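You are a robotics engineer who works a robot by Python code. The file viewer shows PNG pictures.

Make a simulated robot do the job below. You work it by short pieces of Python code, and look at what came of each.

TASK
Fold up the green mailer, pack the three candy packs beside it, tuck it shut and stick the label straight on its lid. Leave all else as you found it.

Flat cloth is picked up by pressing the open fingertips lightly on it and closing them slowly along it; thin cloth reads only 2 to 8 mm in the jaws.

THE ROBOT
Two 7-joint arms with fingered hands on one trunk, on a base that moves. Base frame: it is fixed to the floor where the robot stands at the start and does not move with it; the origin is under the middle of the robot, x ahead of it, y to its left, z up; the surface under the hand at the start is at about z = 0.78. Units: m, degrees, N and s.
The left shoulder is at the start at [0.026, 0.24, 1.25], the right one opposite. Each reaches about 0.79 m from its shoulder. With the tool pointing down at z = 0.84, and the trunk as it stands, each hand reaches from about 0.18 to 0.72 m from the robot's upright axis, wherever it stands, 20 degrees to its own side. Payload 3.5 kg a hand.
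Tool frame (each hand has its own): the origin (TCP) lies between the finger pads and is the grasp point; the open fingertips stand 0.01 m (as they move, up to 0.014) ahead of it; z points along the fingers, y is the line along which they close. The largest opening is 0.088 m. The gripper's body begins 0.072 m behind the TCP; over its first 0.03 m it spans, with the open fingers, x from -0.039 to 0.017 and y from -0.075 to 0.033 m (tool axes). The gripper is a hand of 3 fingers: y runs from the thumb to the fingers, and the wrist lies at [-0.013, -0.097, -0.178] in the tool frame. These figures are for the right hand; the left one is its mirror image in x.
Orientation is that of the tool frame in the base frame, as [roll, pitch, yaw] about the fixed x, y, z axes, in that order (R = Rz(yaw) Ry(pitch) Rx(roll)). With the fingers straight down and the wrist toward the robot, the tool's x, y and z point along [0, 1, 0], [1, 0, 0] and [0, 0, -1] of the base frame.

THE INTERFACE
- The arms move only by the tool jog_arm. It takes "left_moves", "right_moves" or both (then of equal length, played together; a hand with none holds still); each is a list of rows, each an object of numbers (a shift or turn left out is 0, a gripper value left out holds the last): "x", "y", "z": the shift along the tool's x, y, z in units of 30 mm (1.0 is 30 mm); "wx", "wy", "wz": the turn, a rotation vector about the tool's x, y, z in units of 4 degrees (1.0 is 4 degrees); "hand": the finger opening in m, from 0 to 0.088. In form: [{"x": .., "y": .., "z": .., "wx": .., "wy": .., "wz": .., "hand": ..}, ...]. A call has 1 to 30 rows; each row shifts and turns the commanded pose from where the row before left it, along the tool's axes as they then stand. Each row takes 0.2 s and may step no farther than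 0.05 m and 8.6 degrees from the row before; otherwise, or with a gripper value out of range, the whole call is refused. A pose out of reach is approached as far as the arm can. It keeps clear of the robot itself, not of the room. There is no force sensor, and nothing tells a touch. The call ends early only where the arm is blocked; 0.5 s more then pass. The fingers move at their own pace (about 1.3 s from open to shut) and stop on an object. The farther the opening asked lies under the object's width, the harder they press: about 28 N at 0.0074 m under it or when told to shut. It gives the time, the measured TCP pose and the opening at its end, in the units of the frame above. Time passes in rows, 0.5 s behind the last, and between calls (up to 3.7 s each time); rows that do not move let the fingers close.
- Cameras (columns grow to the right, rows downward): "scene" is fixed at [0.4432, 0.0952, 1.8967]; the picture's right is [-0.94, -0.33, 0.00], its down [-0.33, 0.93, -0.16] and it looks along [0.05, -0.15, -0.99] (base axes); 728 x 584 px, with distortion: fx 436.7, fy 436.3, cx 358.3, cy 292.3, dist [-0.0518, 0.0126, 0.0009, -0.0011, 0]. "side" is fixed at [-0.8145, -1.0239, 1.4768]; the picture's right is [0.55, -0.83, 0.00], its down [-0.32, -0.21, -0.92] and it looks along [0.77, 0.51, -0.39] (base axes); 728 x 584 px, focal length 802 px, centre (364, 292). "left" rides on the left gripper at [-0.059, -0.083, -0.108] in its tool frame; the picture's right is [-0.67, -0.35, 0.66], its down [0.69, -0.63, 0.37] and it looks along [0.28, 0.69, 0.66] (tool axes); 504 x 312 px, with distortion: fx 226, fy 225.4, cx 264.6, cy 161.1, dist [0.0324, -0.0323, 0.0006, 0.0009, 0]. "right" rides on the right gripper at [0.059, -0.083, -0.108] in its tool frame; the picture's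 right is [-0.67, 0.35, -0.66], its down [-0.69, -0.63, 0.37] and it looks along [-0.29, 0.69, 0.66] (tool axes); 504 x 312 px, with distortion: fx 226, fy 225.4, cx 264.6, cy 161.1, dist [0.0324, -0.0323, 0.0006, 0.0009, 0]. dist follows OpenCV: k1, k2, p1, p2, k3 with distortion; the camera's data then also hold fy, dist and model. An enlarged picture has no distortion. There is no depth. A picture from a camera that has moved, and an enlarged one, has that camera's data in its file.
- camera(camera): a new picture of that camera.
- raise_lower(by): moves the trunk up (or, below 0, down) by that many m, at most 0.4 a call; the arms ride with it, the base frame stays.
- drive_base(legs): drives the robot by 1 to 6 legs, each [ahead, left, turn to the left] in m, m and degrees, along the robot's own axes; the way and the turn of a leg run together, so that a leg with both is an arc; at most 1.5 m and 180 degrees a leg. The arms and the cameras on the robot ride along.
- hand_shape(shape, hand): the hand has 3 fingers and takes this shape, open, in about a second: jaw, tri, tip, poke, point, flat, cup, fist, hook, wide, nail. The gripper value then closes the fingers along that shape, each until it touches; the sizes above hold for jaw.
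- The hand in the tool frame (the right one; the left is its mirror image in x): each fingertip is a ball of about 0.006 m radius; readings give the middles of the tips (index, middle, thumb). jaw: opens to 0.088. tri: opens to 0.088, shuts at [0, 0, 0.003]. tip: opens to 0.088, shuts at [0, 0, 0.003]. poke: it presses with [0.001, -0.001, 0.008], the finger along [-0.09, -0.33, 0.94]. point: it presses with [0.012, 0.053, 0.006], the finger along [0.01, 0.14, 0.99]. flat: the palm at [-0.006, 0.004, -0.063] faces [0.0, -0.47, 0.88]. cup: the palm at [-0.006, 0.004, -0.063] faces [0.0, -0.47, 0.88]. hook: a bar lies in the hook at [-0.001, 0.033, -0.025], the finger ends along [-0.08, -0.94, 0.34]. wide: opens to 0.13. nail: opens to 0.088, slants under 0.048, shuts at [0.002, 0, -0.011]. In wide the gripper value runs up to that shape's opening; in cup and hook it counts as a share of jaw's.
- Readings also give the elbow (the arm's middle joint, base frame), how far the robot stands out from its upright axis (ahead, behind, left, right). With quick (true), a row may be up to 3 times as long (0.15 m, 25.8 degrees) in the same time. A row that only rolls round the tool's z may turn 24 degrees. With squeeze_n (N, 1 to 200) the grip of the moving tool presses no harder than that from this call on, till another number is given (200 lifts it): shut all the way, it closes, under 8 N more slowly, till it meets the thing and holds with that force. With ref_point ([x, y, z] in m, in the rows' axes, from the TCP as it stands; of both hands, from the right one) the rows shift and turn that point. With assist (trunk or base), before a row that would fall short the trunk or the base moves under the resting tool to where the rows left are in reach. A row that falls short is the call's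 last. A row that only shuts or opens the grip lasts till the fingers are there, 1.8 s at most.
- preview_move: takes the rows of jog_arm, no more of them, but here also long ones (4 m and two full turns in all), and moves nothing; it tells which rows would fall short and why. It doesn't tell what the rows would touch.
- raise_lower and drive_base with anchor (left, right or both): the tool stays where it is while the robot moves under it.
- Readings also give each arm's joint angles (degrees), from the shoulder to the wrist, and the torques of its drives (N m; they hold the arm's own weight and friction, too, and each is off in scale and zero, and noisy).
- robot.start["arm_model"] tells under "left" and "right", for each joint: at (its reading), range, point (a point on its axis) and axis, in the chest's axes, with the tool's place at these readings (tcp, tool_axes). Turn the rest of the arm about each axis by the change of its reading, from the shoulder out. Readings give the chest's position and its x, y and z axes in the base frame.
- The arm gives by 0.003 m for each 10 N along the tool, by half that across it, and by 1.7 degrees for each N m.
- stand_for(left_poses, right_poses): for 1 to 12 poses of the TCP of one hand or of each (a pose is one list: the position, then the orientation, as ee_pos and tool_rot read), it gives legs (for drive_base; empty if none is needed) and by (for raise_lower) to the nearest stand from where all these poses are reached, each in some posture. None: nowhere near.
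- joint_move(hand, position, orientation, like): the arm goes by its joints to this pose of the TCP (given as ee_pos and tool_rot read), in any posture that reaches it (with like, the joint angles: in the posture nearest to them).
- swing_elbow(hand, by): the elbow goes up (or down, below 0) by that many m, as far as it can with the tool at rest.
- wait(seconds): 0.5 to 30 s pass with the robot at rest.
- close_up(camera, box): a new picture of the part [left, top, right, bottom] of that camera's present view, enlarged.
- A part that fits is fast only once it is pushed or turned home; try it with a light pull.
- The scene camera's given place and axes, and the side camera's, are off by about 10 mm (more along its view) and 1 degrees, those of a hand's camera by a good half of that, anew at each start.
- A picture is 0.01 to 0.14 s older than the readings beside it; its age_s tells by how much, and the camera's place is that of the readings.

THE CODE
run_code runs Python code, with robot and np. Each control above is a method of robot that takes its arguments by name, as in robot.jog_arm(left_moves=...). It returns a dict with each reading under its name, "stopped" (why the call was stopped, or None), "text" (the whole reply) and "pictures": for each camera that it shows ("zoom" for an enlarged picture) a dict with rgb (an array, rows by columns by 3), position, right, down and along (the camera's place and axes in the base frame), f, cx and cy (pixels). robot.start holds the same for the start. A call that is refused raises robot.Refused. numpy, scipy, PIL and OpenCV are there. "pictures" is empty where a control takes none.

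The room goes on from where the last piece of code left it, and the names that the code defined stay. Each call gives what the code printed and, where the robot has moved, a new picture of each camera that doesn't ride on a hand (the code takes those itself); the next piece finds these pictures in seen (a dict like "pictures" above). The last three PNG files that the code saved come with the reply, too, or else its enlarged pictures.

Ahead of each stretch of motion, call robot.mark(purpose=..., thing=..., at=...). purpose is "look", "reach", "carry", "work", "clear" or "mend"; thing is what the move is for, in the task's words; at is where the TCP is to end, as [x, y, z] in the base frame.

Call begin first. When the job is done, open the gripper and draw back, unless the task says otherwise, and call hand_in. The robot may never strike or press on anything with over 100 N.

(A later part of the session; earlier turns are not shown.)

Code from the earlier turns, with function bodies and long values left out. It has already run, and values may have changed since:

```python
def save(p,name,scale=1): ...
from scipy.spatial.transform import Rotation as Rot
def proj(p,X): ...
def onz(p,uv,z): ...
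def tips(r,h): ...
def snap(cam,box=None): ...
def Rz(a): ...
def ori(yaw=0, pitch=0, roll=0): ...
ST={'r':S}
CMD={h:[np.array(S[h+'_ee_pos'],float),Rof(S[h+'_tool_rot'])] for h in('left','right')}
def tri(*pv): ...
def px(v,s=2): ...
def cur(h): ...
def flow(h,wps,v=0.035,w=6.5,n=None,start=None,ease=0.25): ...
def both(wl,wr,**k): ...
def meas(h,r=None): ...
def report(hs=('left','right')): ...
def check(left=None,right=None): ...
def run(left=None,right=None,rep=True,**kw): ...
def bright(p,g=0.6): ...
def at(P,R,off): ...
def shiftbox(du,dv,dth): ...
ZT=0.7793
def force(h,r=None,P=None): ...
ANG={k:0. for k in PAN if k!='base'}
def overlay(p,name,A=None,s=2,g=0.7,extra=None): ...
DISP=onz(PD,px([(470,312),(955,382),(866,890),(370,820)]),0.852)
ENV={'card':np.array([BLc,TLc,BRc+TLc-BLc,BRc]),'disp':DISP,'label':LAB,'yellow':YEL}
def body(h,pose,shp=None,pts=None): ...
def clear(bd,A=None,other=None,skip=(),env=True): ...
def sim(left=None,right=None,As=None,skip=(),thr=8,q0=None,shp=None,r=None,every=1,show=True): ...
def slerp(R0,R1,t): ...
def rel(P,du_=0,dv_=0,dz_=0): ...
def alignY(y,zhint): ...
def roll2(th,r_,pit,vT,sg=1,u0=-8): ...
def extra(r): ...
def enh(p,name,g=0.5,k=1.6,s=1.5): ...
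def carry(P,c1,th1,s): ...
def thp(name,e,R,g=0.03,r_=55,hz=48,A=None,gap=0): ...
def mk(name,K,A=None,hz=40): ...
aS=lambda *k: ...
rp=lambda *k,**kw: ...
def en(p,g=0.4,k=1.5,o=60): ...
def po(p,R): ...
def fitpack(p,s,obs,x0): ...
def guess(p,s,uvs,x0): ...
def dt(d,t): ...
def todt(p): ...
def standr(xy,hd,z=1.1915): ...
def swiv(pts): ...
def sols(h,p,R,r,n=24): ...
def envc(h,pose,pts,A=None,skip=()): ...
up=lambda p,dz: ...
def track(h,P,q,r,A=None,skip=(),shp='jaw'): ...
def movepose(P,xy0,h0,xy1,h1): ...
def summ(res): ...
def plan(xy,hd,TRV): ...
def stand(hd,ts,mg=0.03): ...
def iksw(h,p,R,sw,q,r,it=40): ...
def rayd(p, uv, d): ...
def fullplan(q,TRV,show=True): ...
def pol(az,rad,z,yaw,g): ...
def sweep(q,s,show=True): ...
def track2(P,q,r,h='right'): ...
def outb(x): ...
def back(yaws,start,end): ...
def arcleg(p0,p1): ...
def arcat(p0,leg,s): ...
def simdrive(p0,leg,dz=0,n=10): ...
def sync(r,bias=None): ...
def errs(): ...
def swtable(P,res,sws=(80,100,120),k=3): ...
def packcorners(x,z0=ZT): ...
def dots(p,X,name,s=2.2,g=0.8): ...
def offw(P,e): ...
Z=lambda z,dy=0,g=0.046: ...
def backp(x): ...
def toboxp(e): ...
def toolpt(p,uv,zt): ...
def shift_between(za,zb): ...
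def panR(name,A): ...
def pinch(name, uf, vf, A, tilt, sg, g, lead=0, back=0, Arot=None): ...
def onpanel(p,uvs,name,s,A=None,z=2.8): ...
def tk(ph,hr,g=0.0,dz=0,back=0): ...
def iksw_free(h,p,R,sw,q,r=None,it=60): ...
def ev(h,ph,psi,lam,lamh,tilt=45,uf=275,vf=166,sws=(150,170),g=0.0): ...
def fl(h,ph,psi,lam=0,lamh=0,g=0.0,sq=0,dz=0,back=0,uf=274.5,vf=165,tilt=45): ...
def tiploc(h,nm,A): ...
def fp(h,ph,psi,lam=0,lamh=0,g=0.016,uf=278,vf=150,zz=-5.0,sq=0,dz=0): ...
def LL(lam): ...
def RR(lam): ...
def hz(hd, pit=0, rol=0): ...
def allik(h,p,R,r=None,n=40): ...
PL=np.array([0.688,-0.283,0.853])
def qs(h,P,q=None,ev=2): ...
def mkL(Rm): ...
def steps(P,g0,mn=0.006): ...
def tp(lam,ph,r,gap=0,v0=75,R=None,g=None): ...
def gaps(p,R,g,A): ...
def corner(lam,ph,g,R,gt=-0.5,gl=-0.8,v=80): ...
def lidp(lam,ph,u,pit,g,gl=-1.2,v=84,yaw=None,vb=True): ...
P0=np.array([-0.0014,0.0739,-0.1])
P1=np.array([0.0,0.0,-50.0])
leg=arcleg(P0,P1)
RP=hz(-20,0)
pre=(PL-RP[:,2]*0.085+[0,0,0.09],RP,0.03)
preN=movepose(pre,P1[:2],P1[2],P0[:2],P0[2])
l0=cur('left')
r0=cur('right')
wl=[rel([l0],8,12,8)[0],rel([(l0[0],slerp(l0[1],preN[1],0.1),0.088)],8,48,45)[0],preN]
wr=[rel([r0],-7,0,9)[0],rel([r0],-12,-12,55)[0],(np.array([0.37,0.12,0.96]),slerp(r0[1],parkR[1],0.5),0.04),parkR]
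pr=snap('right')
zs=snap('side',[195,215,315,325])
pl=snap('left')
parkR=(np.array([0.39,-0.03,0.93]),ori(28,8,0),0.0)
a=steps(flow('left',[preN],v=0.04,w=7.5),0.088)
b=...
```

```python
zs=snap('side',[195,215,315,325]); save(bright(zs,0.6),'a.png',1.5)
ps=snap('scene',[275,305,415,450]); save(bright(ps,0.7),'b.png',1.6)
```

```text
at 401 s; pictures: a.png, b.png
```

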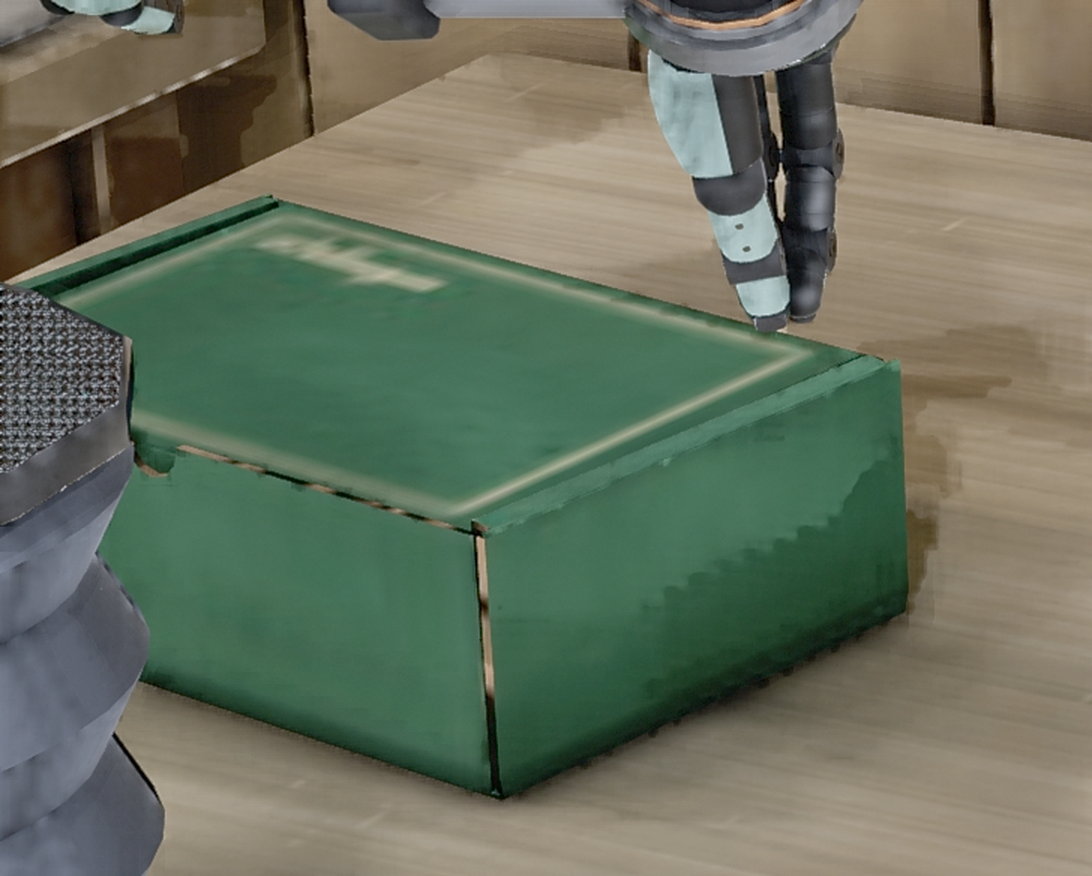

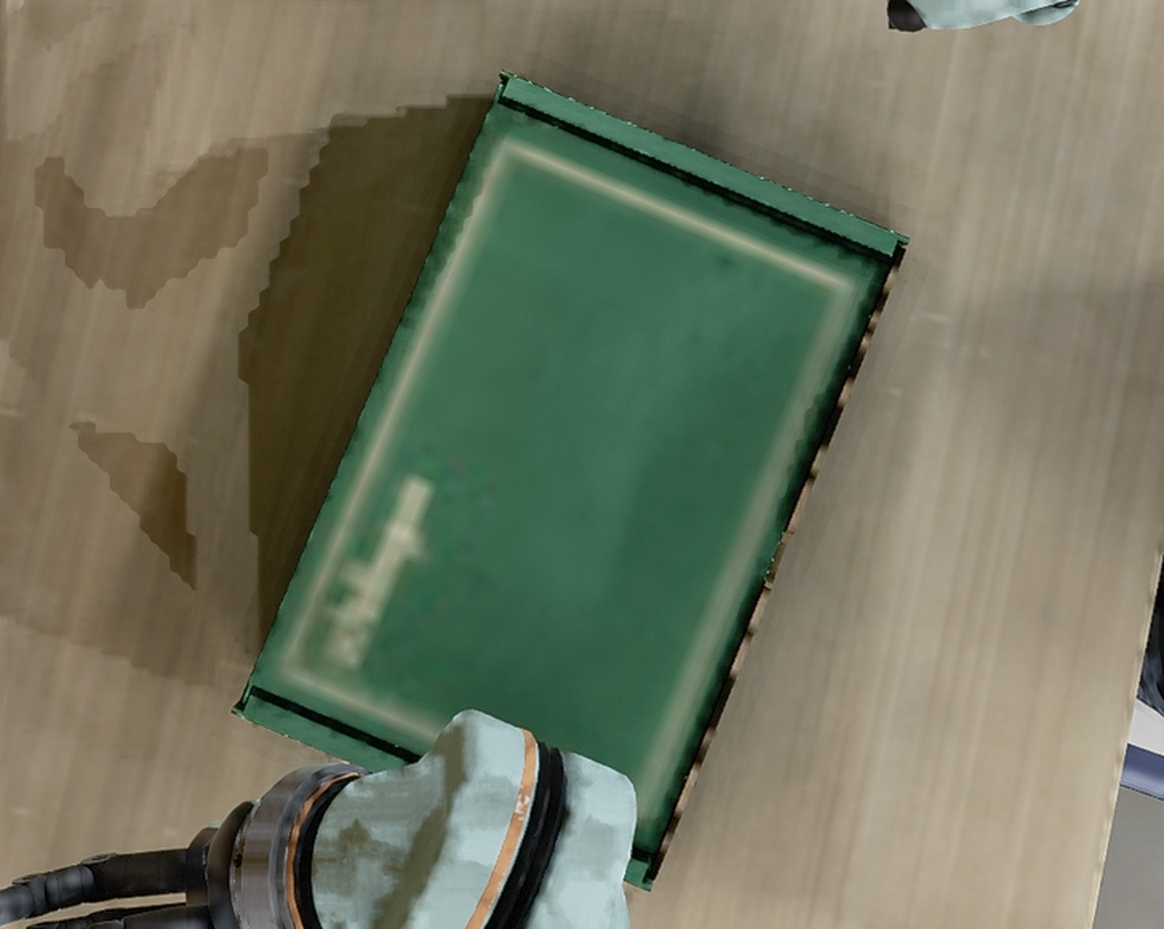

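```python
def minskirt(p0,leg):
    m=[]
    for s_ in np.linspace(0,1,11):
        p=arcat(p0,leg,s_); cs=np.array([[0.088,0.07],[0.088,-0.07],[-0.135,0.07],[-0.135,-0.07]])@Rz(p[2])[:2,:2].T+p[:2]; m.append(-(todt(cs)[:,0].max()+0.10)*1000)
    return np.round([min(m),m[-1]])
PL=np.array([0.686,-0.288,0.853]); P0=np.array([-0.0013,0.0739,-0.1])
for P1 in[(-0.02,0,-50),(-0.025,-0.02,-48),(-0.02,-0.06,-44),(-0.02,-0.10,-39),(-0.015,-0.14,-35),(-0.01,-0.18,-30)]:
    P1=np.array(P1,float); lg=arcleg(P0,P1); st=standr(P1[:2],P1[2],1.2525)
    h1=movepose(cur('left'),P0[:2],P0[2],P1[:2],P1[2])
    path=flow('left',[(PL-RP[:,2]*0.035+[0,0,0.005],RP,0.03),(PL,RP,0.03)],start=h1)
    res=track('left',path,ST['r']['left_joint angles'],st)
    print(P1,minskirt(P0,lg),np.round(h1[0],3),summ(res))
```

```text
[-2.e-02  0.e+00 -5.e+01] [21. 48.] [ 0.588 -0.254  0.943] card 19 env (13.5, 'itip', 'disp1') err 0 lim 34 j4 36 j2 46 dq 14 sw [-87, -79, -79] q [59, 28, -84, 36, 29, -47, -66]
[-2.5e-02 -2.0e-02 -4.8e+01] [23. 54.] [ 0.592 -0.252  0.943] card 19 env (13.5, 'itip', 'disp1') err 0 lim 36 j4 38 j2 46 dq 13 sw [-87, -79, -79] q [59, 29, -85, 38, 28, -46, -66]
[-2.0e-02 -6.0e-02 -4.4e+01] [20. 52.] [ 0.611 -0.249  0.943] card 18 env (13.5, 'itip', 'disp1') err 0 lim 45 j4 47 j2 46 dq 10 sw [-87, -79, -79] q [58, 32, -85, 47, 26, -49, -64]
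[-2.0e-02 -1.0e-01 -3.9e+01] [21. 55.] [ 0.625 -0.233  0.943] card 18 env (13.5, 'itip', 'disp1') err 0 lim 48 j4 50 j2 45 dq 10 sw [-87, -79, -79] q [59, 32, -86, 50, 24, -48, -65]
[-1.5e-02 -1.4e-01 -3.5e+01] [21. 54.] [ 0.638 -0.228  0.943] card 17 env (13.5, 'itip', 'disp1') err 0 lim 54 j4 56 j2 46 dq 10 sw [-87, -79, -79] q [58, 34, -87, 56, 22, -48, -64]
[-1.0e-02 -1.8e-01 -3.0e+01] [22. 54.] [ 0.648 -0.211  0.943] card 17 env (13.5, 'itip', 'disp1') err 0 lim 56 j4 58 j2 45 dq 10 sw [-87, -78, -78] q [59, 34, -88, 58, 19, -47, -65]
at 401 s; pictures: none, as the robot has not moved
```

```python
P1=np.array([-0.02,-0.075,-41.0]); leg=arcleg(P0,P1); print(leg); simdrive(P0,leg,n=5)
e0=errs()
robot.mark(purpose='reach',thing='label on its dispenser',at=[float(x) for x in movepose(cur('left'),P0[:2],P0[2],P1[:2],P1[2])[0]])
r=robot.drive_base(legs=[leg]); print(r['stopped'],r['robot x, y, heading']); print(r['text'][:300])
dh=r['robot x, y, heading'][2]-P0[2]
sync(r,{h:Rz(dh)@e0[h] for h in e0}); report()
pl=snap('left'); save(pl,'a.png',2)
ps=snap('scene',[240,110,420,260]); save(ps,'b.png',1.5)
```

```text
[0.03550660948115919, -0.14913542055037815, -40.9]
0.0 [-0.    0.07 -0.1 ] skirt 32 l (64.7, 'middle', 'outL') ymax 0.53 r (90.5, 'itip', 'outR') ymax -0.01
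0.2 [ 0.    0.04 -8.28] skirt 23 l (52.3, 'index', 'back') ymax 0.45 r (140.3, 'ttip', 'table') ymax -0.08
0.4 [ 0.000e+00  1.000e-02 -1.646e+01] skirt 21 l (70.5, 'palm', 'back') ymax 0.37 r (140.3, 'ttip', 'table') ymax -0.14
0.6 [ 0.000e+00 -2.000e-02 -2.464e+01] skirt 25 l (83.3, 'palm', 'outR') ymax 0.29 r (140.3, 'ttip', 'table') ymax -0.20
0.8 [-1.000e-02 -5.000e-02 -3.282e+01] skirt 36 l (126.5, 'middle', 'table') ymax 0.20 r (140.3, 'ttip', 'table') ymax -0.26
1.0 [-2.0e-02 -7.0e-02 -4.1e+01] skirt 53 l (65.9, 'palm', 'card') ymax 0.13 r (140.3, 'ttip', 'table') ymax -0.30
None [-0.0233, -0.0737, -40.7]
time_s: 403.7
left_ee_pos: [0.6158, -0.226, 0.9422]
left_tool_rot: [-90.0, 0.1, -100.8]
left_gripper_width: 0.0289
left_shape: jaw
left_fingertips: [[-0.0053, 0.021, 0.0028], [0.0092, 0.0211, 0.0025], [-0.0004, -0.0207, 0.0027]]
left_joint angles: [55.9, 47.8, -76.1, 91.4, 39.6, -90.6, -49.0]
left_j
left tcp [ 199.2 -374.5  162.9] err [-6.  -2.3 -1. ] [0. 0. 0.] open 0.0289 tips [[202.4, -369.4, 141.9], [200.9, -383.9, 141.8], [201.9, -374.4, 183.6]]
   q [55.9, 47.8, -76.1, 91.4, 39.6, -90.6, -49.0] tau [13.96, 4.24, 4.92, 0.93, -0.41, -0.23, -0.1] elbow [0.443, 0.0598, 1.15]
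right tcp [-190.8 -596.3  154.2] err [-4.2  0.4  3.7] [0. 0. 0.] open 0.0 tips [[-186.6, -594.7, 151.6], [-191.0, -605.3, 151.8], [-192.6, -597.8, 151.6]]
   q [66.0, 59.1, -93.4, 130.0, 30.6, -66.1, 103.7] tau [10.92, 3.36, 5.0, 1.27, -0.2, -0.16, 0.09] elbow [-0.1055, -0.5766, 1.2111]
t 403.7 chest [-0.0312, -0.0631, 1.2532] base [-0.0233, -0.0737, -40.7]
at 404 s; pictures: scene, side, a.png, b.png
```

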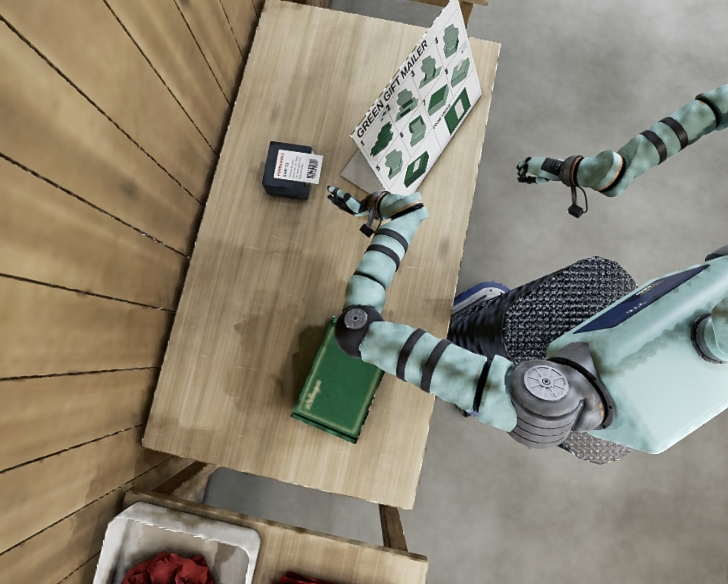

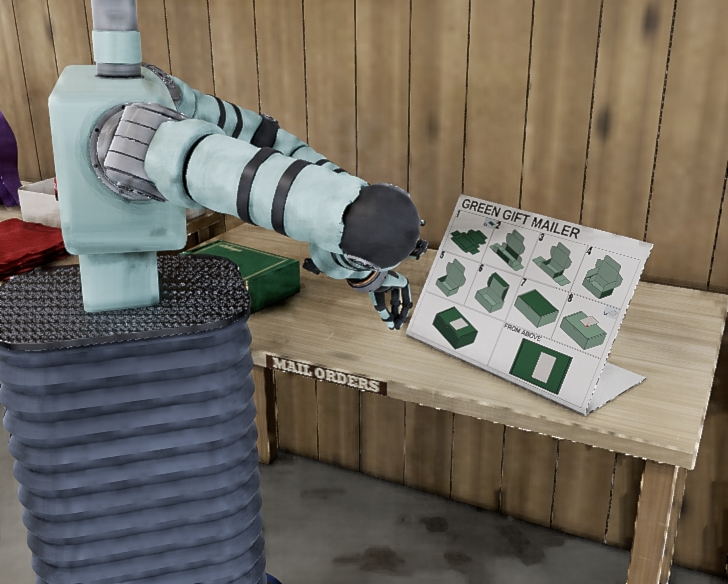

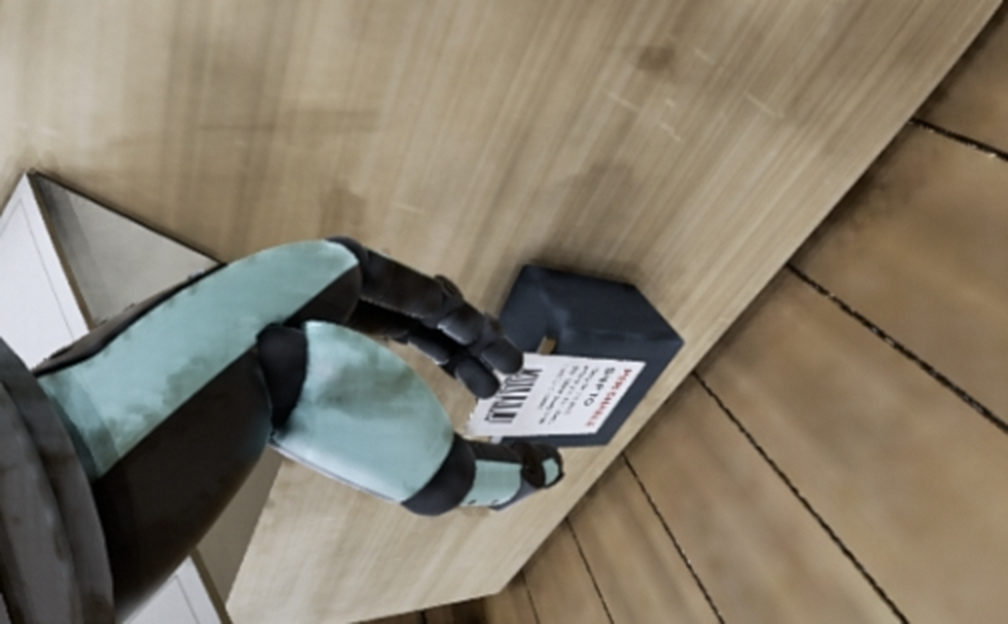

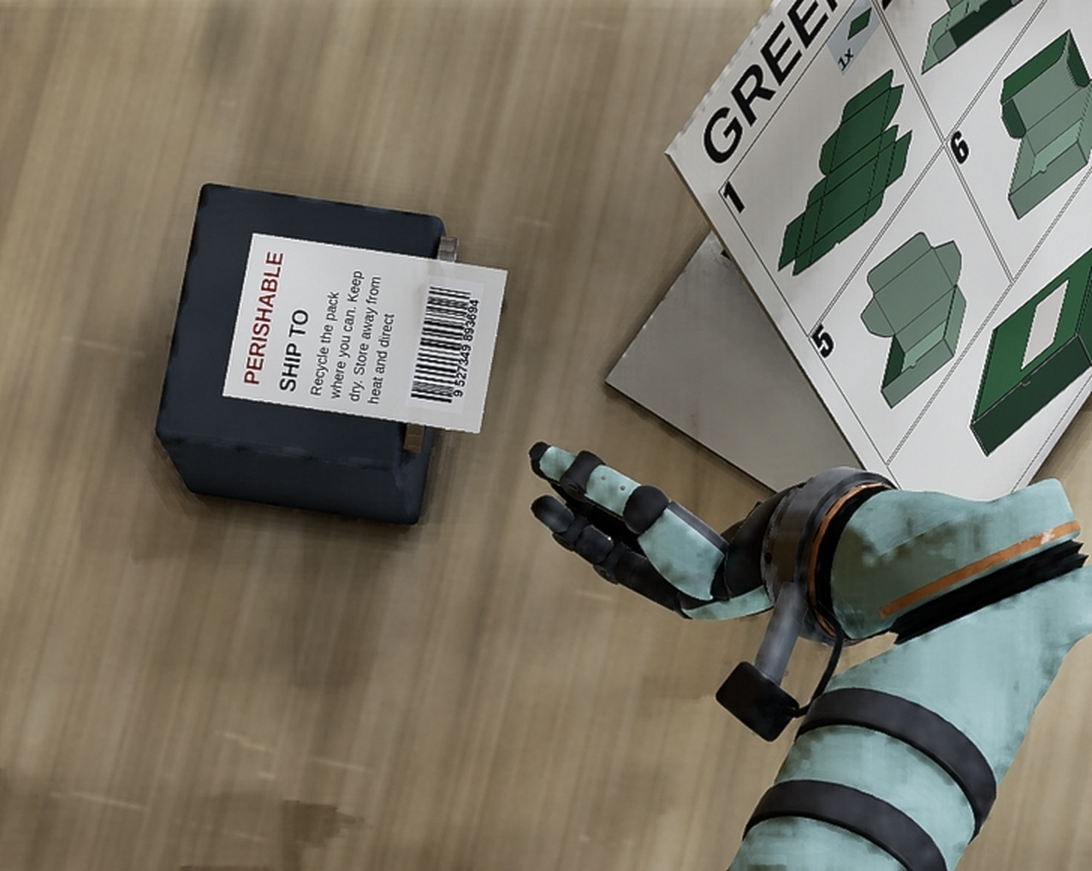

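```python
zl=snap('left',[220,125,350,235]); save(zl,'a.png',2)
dots(pl,np.vstack([ENV['label'],ENV['card'],DISP]),'b.png',s=2)
```

```text
at 404 s; pictures: a.png, b.png
```

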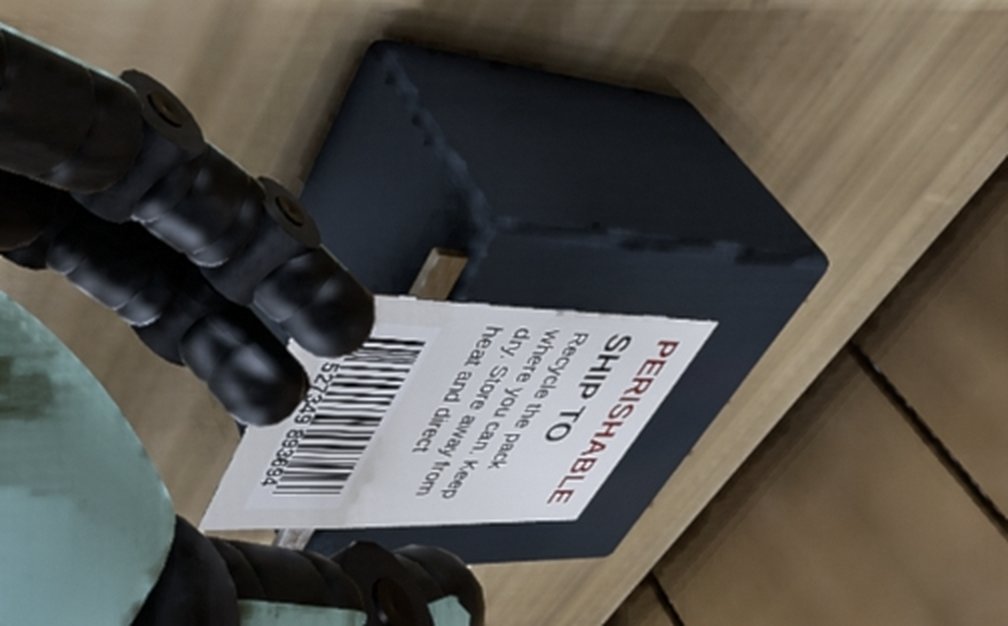

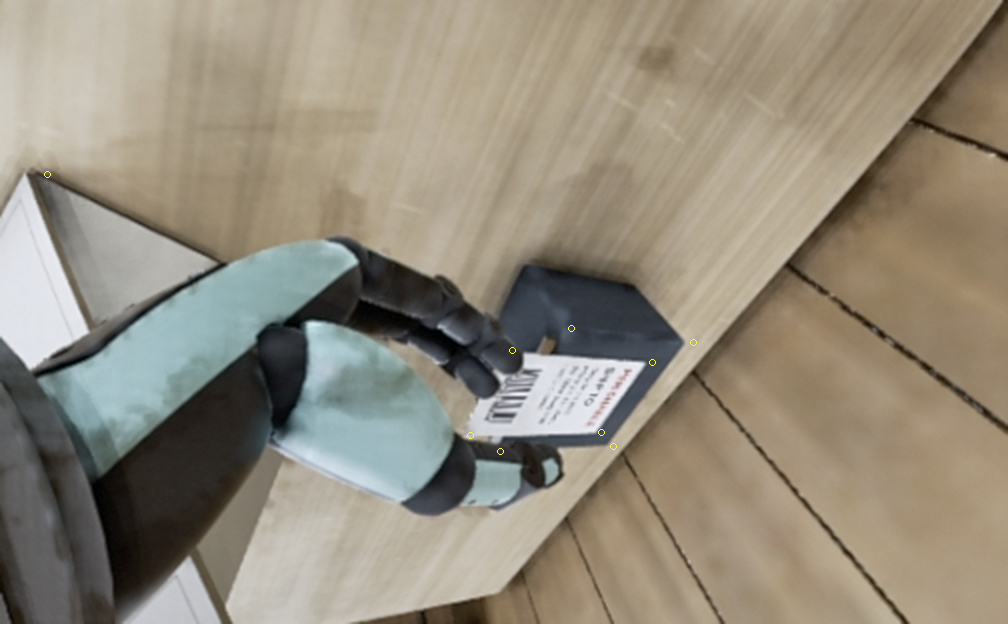

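```python
S={'FR':(253,234),'FL':(224,396),'NR':(507,271),'NL':(480,432),'barL':(419,452)}
Lh={'FR':(577,519),'FL':(718,322),'NR':(201,529),'barL':(436,249)}
for k in Lh: print(k,tri((ps,px(S[k],1.5)),(zl,px(Lh[k],2))), 'hand@0.853',np.round(onz(zl,px(Lh[k],2),0.853),4))
for z in(0.850,0.853):
    X=np.array([onz(ps,px(S[k],1.5),z)[0] for k in('FR','NR','NL','FL')]); print(np.round(X,4).tolist(),np.round(np.linalg.norm(X-np.roll(X,1,0),axis=1)*1000,1))
T=tips(ST['r'],'left'); print(np.round(T,4)); print(np.round((proj(ps,T)+0.5)*1.5,1))
print('card BL',tri((ps,px((901,490),1.5)),(pl,px((28,173),2))))
print('dispBL',onz(zl,px((375,42),2),ZT),onz(ps,px((417,523),1.5),ZT))
```

```text
FR (array([ 0.8018, -0.3262,  0.8502]), array([2.2, 2.2])) hand@0.853 [[ 0.7971 -0.3257  0.853 ]]
FL (array([ 0.7885, -0.251 ,  0.8494]), array([1.8, 1.8])) hand@0.853 [[ 0.7834 -0.2508  0.853 ]]
NR (array([ 0.6877, -0.3453,  0.8514]), array([2.2, 2.2])) hand@0.853 [[ 0.6848 -0.3453  0.853 ]]
barL (array([ 0.6988, -0.2563,  0.8446]), array([2.1, 2.1])) hand@0.853 [[ 0.6905 -0.2533  0.853 ]]
[[0.8027, -0.3242, 0.85], [0.6895, -0.3443, 0.85], [0.6758, -0.2698, 0.85], [0.7886, -0.249, 0.85]] [ 76.5 114.9  75.7 114.7]
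[[0.8016, -0.323, 0.853], [0.6888, -0.343, 0.853], [0.6751, -0.2688, 0.853], [0.7876, -0.248, 0.853]] [ 76.3 114.6  75.5 114.3]
[[ 0.6196 -0.2213  0.9212]
 [ 0.6165 -0.2355  0.9211]
 [ 0.6185 -0.2261  0.9629]]
[[553.9 515.3]
 [572.3 486.2]
 [553.7 467.6]]
card BL (array([ 0.4785, -0.2859,  0.8336]), array([26.8, 26.8]))
dispBL [[ 0.70056672 -0.24500675  0.7793    ]] [[ 0.70455644 -0.24290248  0.7793    ]]
at 404 s; pictures: none, as the robot has not moved
```

```python
print(onz(pl,px((28,173),2),0.783))
ENV['card']=ENV['card']+np.array([-0.004,0.002,0])
NLb=np.array([0.6715,-0.269,0.853]); HL=10.3; ax=Rz(HL)[:,0]; lf=Rz(HL)[:,1]
ENV['label']=np.array([NLb+ax*0.1143-lf*0.0762,NLb-lf*0.0762,NLb,NLb+ax*0.1143])
for k in('disp','disp0','disp1','disp2','disp3'): ENV[k]=ENV[k]+np.array([-0.0035,0.001,0])
ENV['bar']=np.array([NLb+ax*0.024+lf*0.012,NLb+ax*0.024-lf*0.088,NLb+ax*0.024-lf*0.088-[0,0,0.005],NLb+ax*0.024+lf*0.012-[0,0,0.005]])
PIN=NLb+ax*0.012-lf*0.021
eLw=errs()['left']; print(np.round(eLw*1000,1))
for hd in(-22,-26,-30):
    RP=hz(hd,0); G=(at(PIN,RP,np.array([0,0,0.003])),RP,0.03)
    path=flow('left',[(G[0]-RP[:,2]*0.034+[0,0,0.003],RP,0.03),G],start=offw([cur('left')],-eLw)[0],v=0.03)
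    res=track('left',path,ST['r']['left_joint angles'],None); print(hd,summ(res),min(x[3] for x in res), clear(body('left',G,'jaw',res[-1][6]),None)[:4])
```

```text
[[ 0.45359465 -0.28889284  0.783     ]]
[-6.2 -1.7 -1. ]
-22 card 24 env (11.6, 'itip', 'disp1') err 0 lim 44 j4 46 j2 45 dq 9 sw [-88, -80, -78] q [59, 30, -87, 46, 24, -45, -66] (23.5, 'ring', 'card') [(11.6, 'itip', 'disp1'), (12.1, 'itip', 'bar'), (14.5, 'itip', 'label'), (20.4, 'itip', 'disp')]
-26 card 34 env (11.3, 'itip', 'disp1') err 0 lim 47 j4 49 j2 46 dq 10 sw [-87, -78, -76] q [59, 32, -88, 49, 22, -41, -67] (33.5, 'ring', 'card') [(11.3, 'itip', 'disp1'), (11.9, 'itip', 'bar'), (14.5, 'itip', 'label'), (20.3, 'itip', 'disp')]
-30 card 44 env (11.0, 'itip', 'disp1') err 0 lim 48 j4 50 j2 46 dq 12 sw [-87, -76, -74] q [59, 34, -89, 50, 19, -37, -68] (43.8, 'ring', 'card') [(11.0, 'itip', 'disp1'), (11.8, 'itip', 'bar'), (14.5, 'itip', 'label'), (20.1, 'itip', 'disp')]
at 404 s; pictures: none, as the robot has not moved
```

```python
RP=hz(-25,0); G=(at(PIN,RP,np.array([0,0,0.003])),RP,0.03)
pre=(G[0]-RP[:,2]*0.028+[0,0,0.001],RP,0.03)
a=flow('left',offw([(G[0]-RP[:,2]*0.055+[0,0.004,0.03],slerp(CMD['left'][1],RP,0.8),0.03),pre],eLw),v=0.025,w=5)
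print(len(a)); sim(offw(a,-eLw),None,thr=30)
if check(a):
    robot.mark(purpose='reach',thing='label on its dispenser',at=[float(x) for x in pre[0]])
    run(a); print(np.round(errs()['left']*1000,1),np.round(meas('left')[0],4),np.round(pre[0],4))
    zl=snap('left',[210,120,370,250]); dots(zl,np.vstack([ENV['label'],PIN,tips(ST['r'],'left')]),'a.png',s=2)
    ps=snap('scene',[255,130,375,230]); dots(ps,np.vstack([ENV['label'],PIN,tips(ST['r'],'left')]),'b.png',s=1.5)
    zs=snap('side',[370,220,470,310]); save(zs,'c.png',1.2)
```

```text
6
3  L itip/label:25
4  L itip/label:14
5  L itip/label:15 itip/bar:29
{'left': [57.0, 36.0, -86.0, 60.0, 21.0, -51.0, -63.0], 'right': [66.0, 58.0, -93.0, 128.0, 30.0, -65.0, 103.0]}
left tcp [ 246.3 -419.4   76. ] err [-6.7 -3.3  0.3] [ 0.  -0.1 -0. ] open 0.0289 tips [[250.8, -415.3, 55.0], [245.7, -428.9, 54.9], [249.0, -419.9, 96.7]]
   q [56.5, 36.9, -85.3, 61.7, 20.8, -52.2, -62.6] tau [14.81, 4.99, 3.99, 0.37, -0.19, -0.28, -0.11] elbow [0.4233, 0.0156, 1.1204]
t 405.4 chest [-0.0318, -0.0652, 1.2539] base [-0.0232, -0.0736, -40.7]
[-7.  -2.6  0.3] [ 0.6582 -0.2754  0.8553] [ 0.659  -0.2744  0.854 ]
at 405 s; pictures: scene, side, a.png, b.png, c.png
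```

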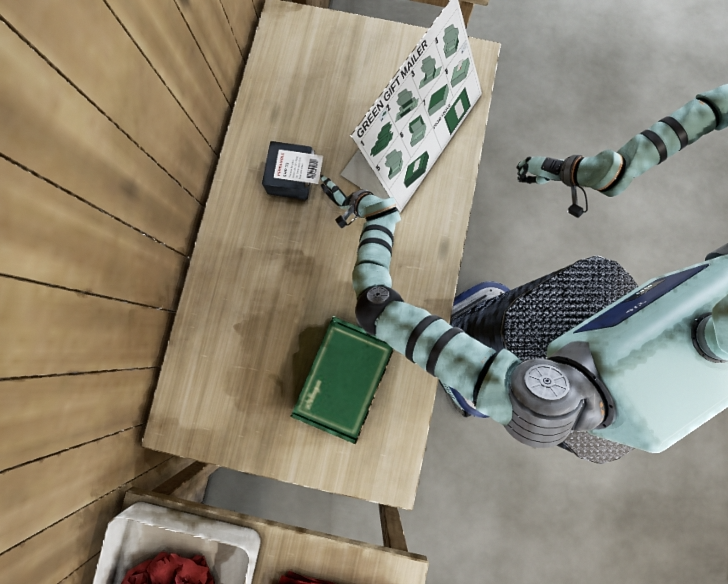

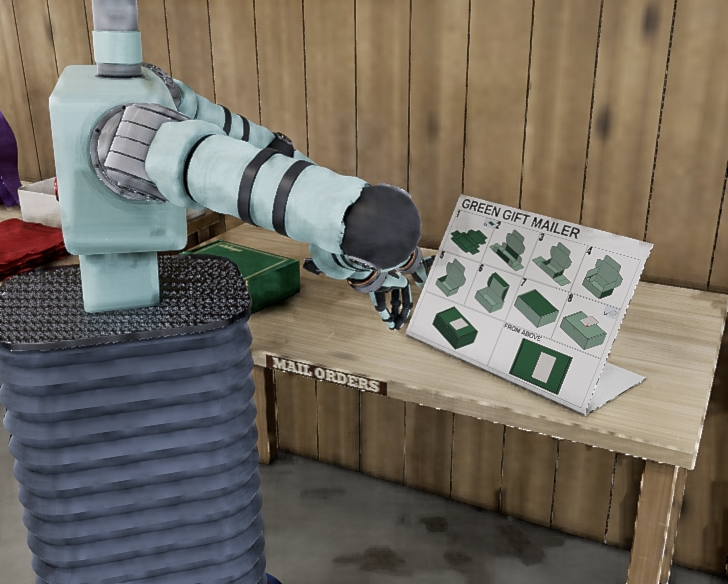

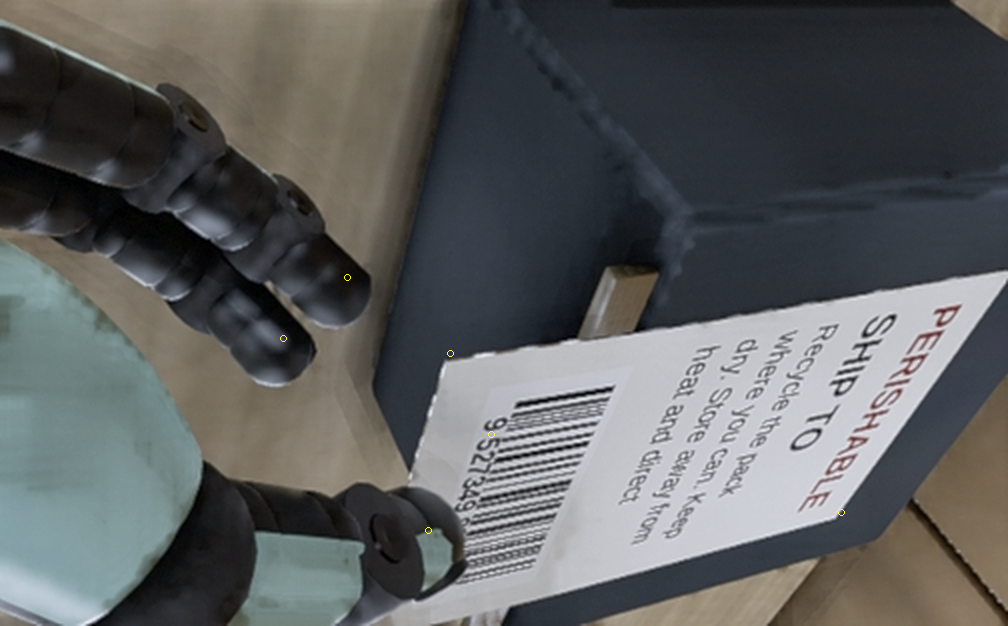

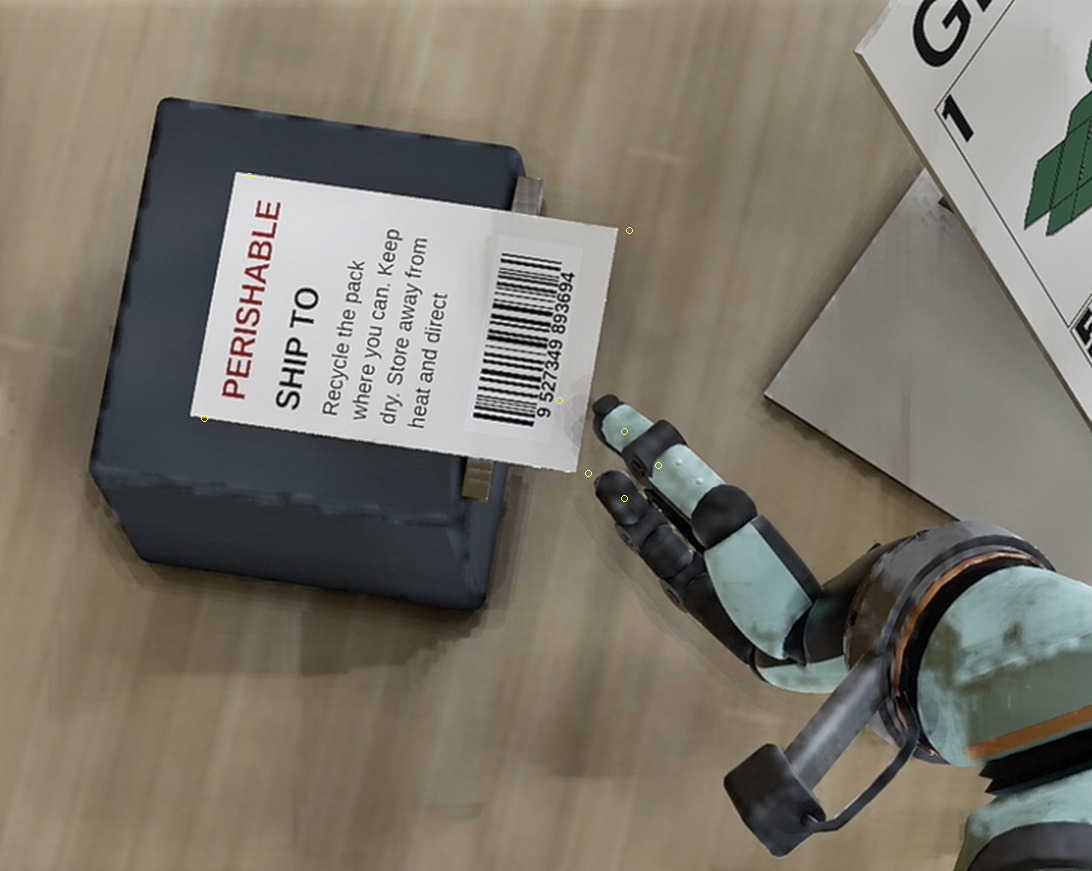

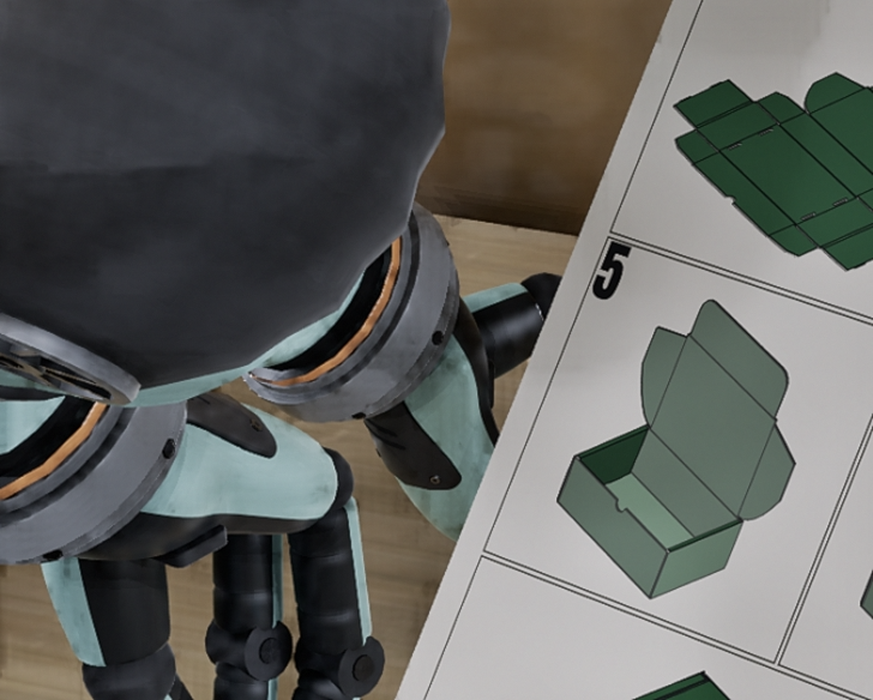

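```python
eLw=np.array([-7.0,-2.6,0.3])/1000
G=(at(PIN+ax*0.001,RP,np.array([0,0,0.003])),RP,0.03)
a=flow('left',offw([G],eLw),n=4)
a=a+[(a[-1][0],RP,0.0)]*5
robot.mark(purpose='reach',thing='label on its dispenser',at=[float(x) for x in G[0]])
run(a,squeeze_n=25); print(np.round(meas('left')[0],4),np.round(G[0],4),force('left'))
zl=snap('left',[210,120,370,250]); dots(zl,np.vstack([ENV['label'],PIN,tips(ST['r'],'left')]),'a.png',s=2)
ps=snap('scene',[255,130,375,230]); dots(ps,np.vstack([ENV['label'],PIN,tips(ST['r'],'left')]),'b.png',s=1.5)
```

```text
left tcp [ 274.9 -427.6   73.9] err [-6.2 -3.7  0.5] [ 0.2 -0.3 -0. ] open 0.0 tips [[277.5, -424.6, 73.2], [274.8, -437.3, 72.7], [276.9, -428.6, 78.5]]
   q [58.6, 32.4, -86.5, 49.3, 21.9, -43.3, -67.7] tau [11.61, 3.44, 2.1, 0.28, 0.48, 0.19, 0.04] elbow [0.4142, -0.0098, 1.1183]
t 408.7 chest [-0.0309, -0.0644, 1.2541] base [-0.0231, -0.0737, -40.7]
[ 0.6858 -0.2865  0.8532] [ 0.6853 -0.2861  0.853 ] [-1.4  0.3 -4.5]
at 409 s; pictures: scene, side, a.png, b.png
```

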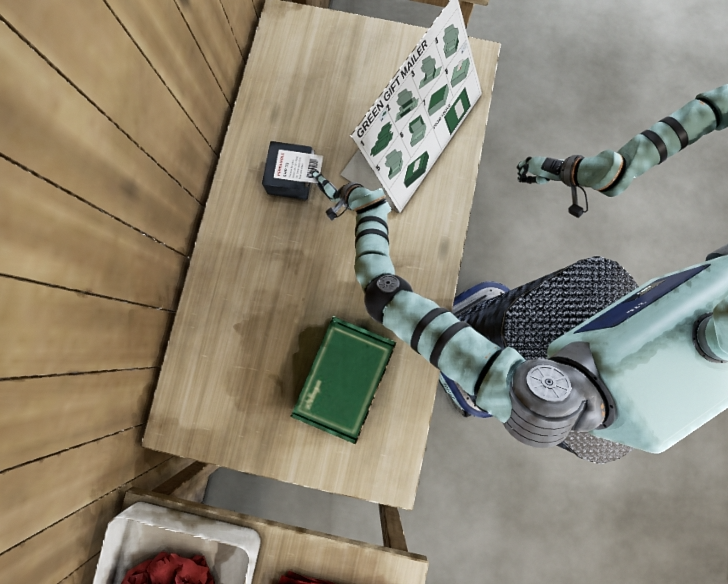

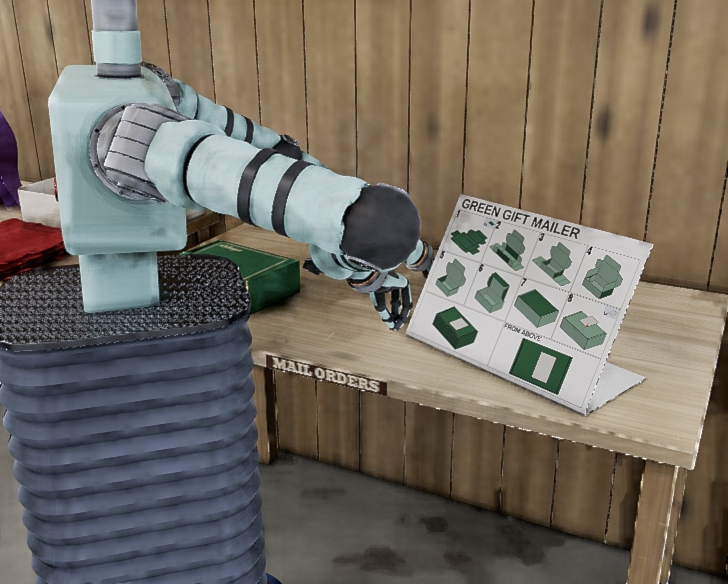

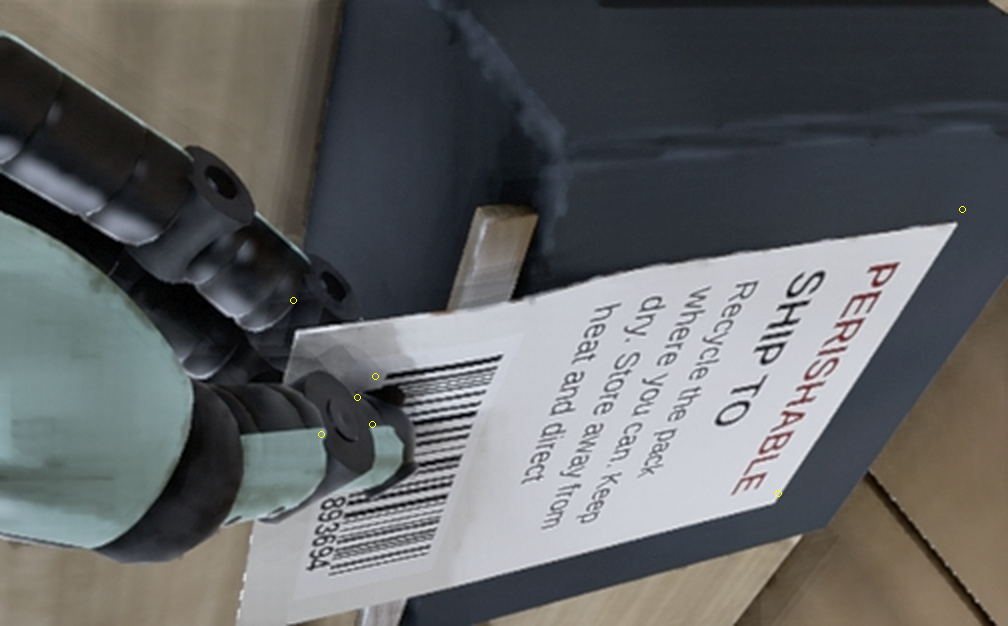

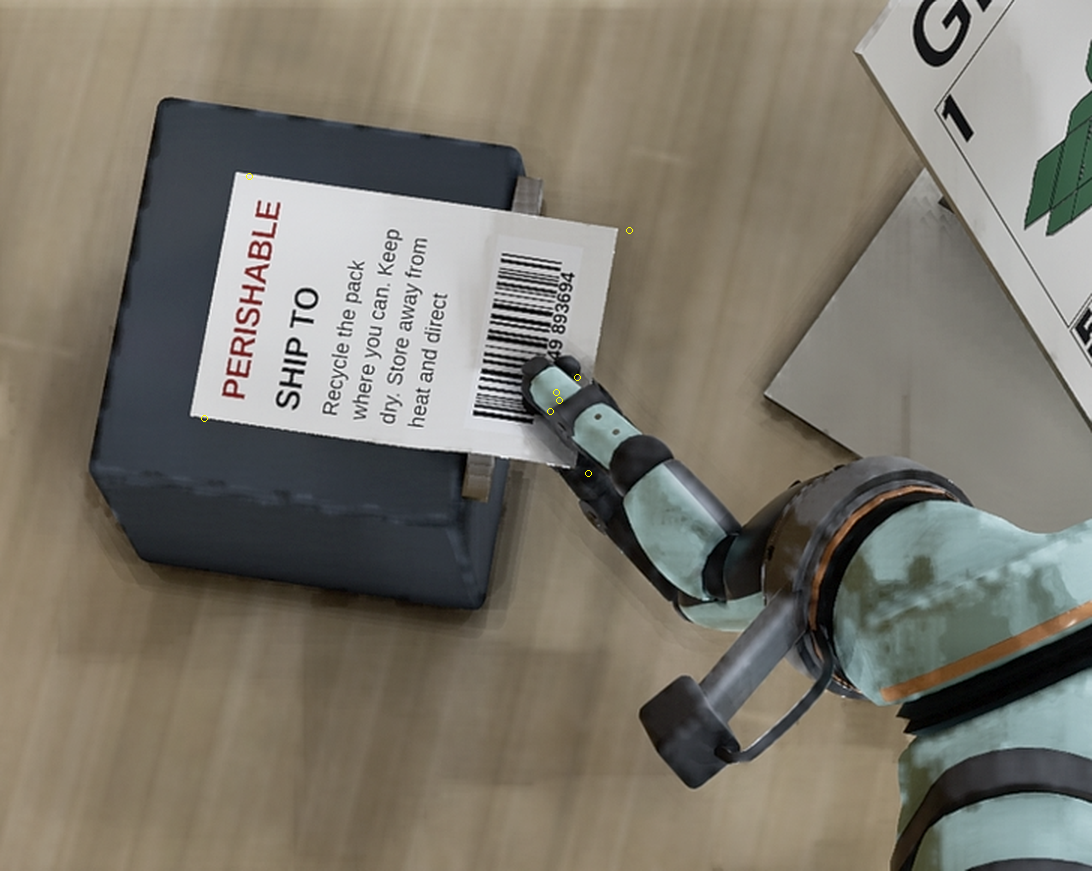

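```python
def aboutl(R,deg): return Rot.from_rotvec(np.radians(deg)*lf).as_matrix()@R   # >0: fingertips pitch down
PIN2=PIN+ax*0.001
def peel(L,th=35,pit=0):
    X=PIN2+ax*L*(1-np.cos(np.radians(th)))/1000+[0,0,L*np.sin(np.radians(th))/1000]; R=aboutl(RP,pit)
    return (at(X,R,np.array([0,0,0.003])),R,0.0)
a=offw([peel(5,30,1),peel(14,30,3),peel(26,32,6),peel(38,34,9)],eLw)
sim(offw(a,-eLw),None,thr=15,skip=[('l','*','label')])
robot.mark(purpose='work',thing='peel the label off its dispenser',at=[float(x) for x in a[-1][0]])
run(a); print(force('left'))
zl=snap('left',[210,120,370,250]); save(zl,'a.png',2)
ps=snap('scene',[255,130,375,230]); save(ps,'b.png',1.5)
```

```text
0  L itip/bar:1 itip/disp1:10 itip/disp:10
1  L itip/bar:0 itip/disp:9 itip/disp1:9
2  L itip/bar:2 itip/disp:9 itip/disp1:9
3  L itip/bar:8 itip/disp:13 itip/disp1:13
{'left': [63.0, 38.0, -88.0, 54.0, 40.0, -39.0, -79.0], 'right': [66.0, 58.0, -93.0, 128.0, 30.0, -66.0, 103.0]}
left tcp [ 280.5 -425.9   94.7] err [-6.9 -3.7 -0.3] [ 0.1 -0.2  0.1] open 0.0 tips [[283.6, -420.9, 92.4], [280.6, -436.1, 93.1], [280.4, -427.2, 96.7]]
   q [62.6, 38.3, -87.3, 55.3, 39.5, -40.1, -78.5] tau [15.8, 4.85, 3.91, -0.85, -0.2, -0.03, -0.06] elbow [0.4369, 0.0044, 1.1517]
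t 410.1 chest [-0.0311, -0.0649, 1.2531] base [-0.0232, -0.0736, -40.7]
[ 1.4 -1.1 -0.2]
at 410 s; pictures: scene, side, a.png, b.png
```

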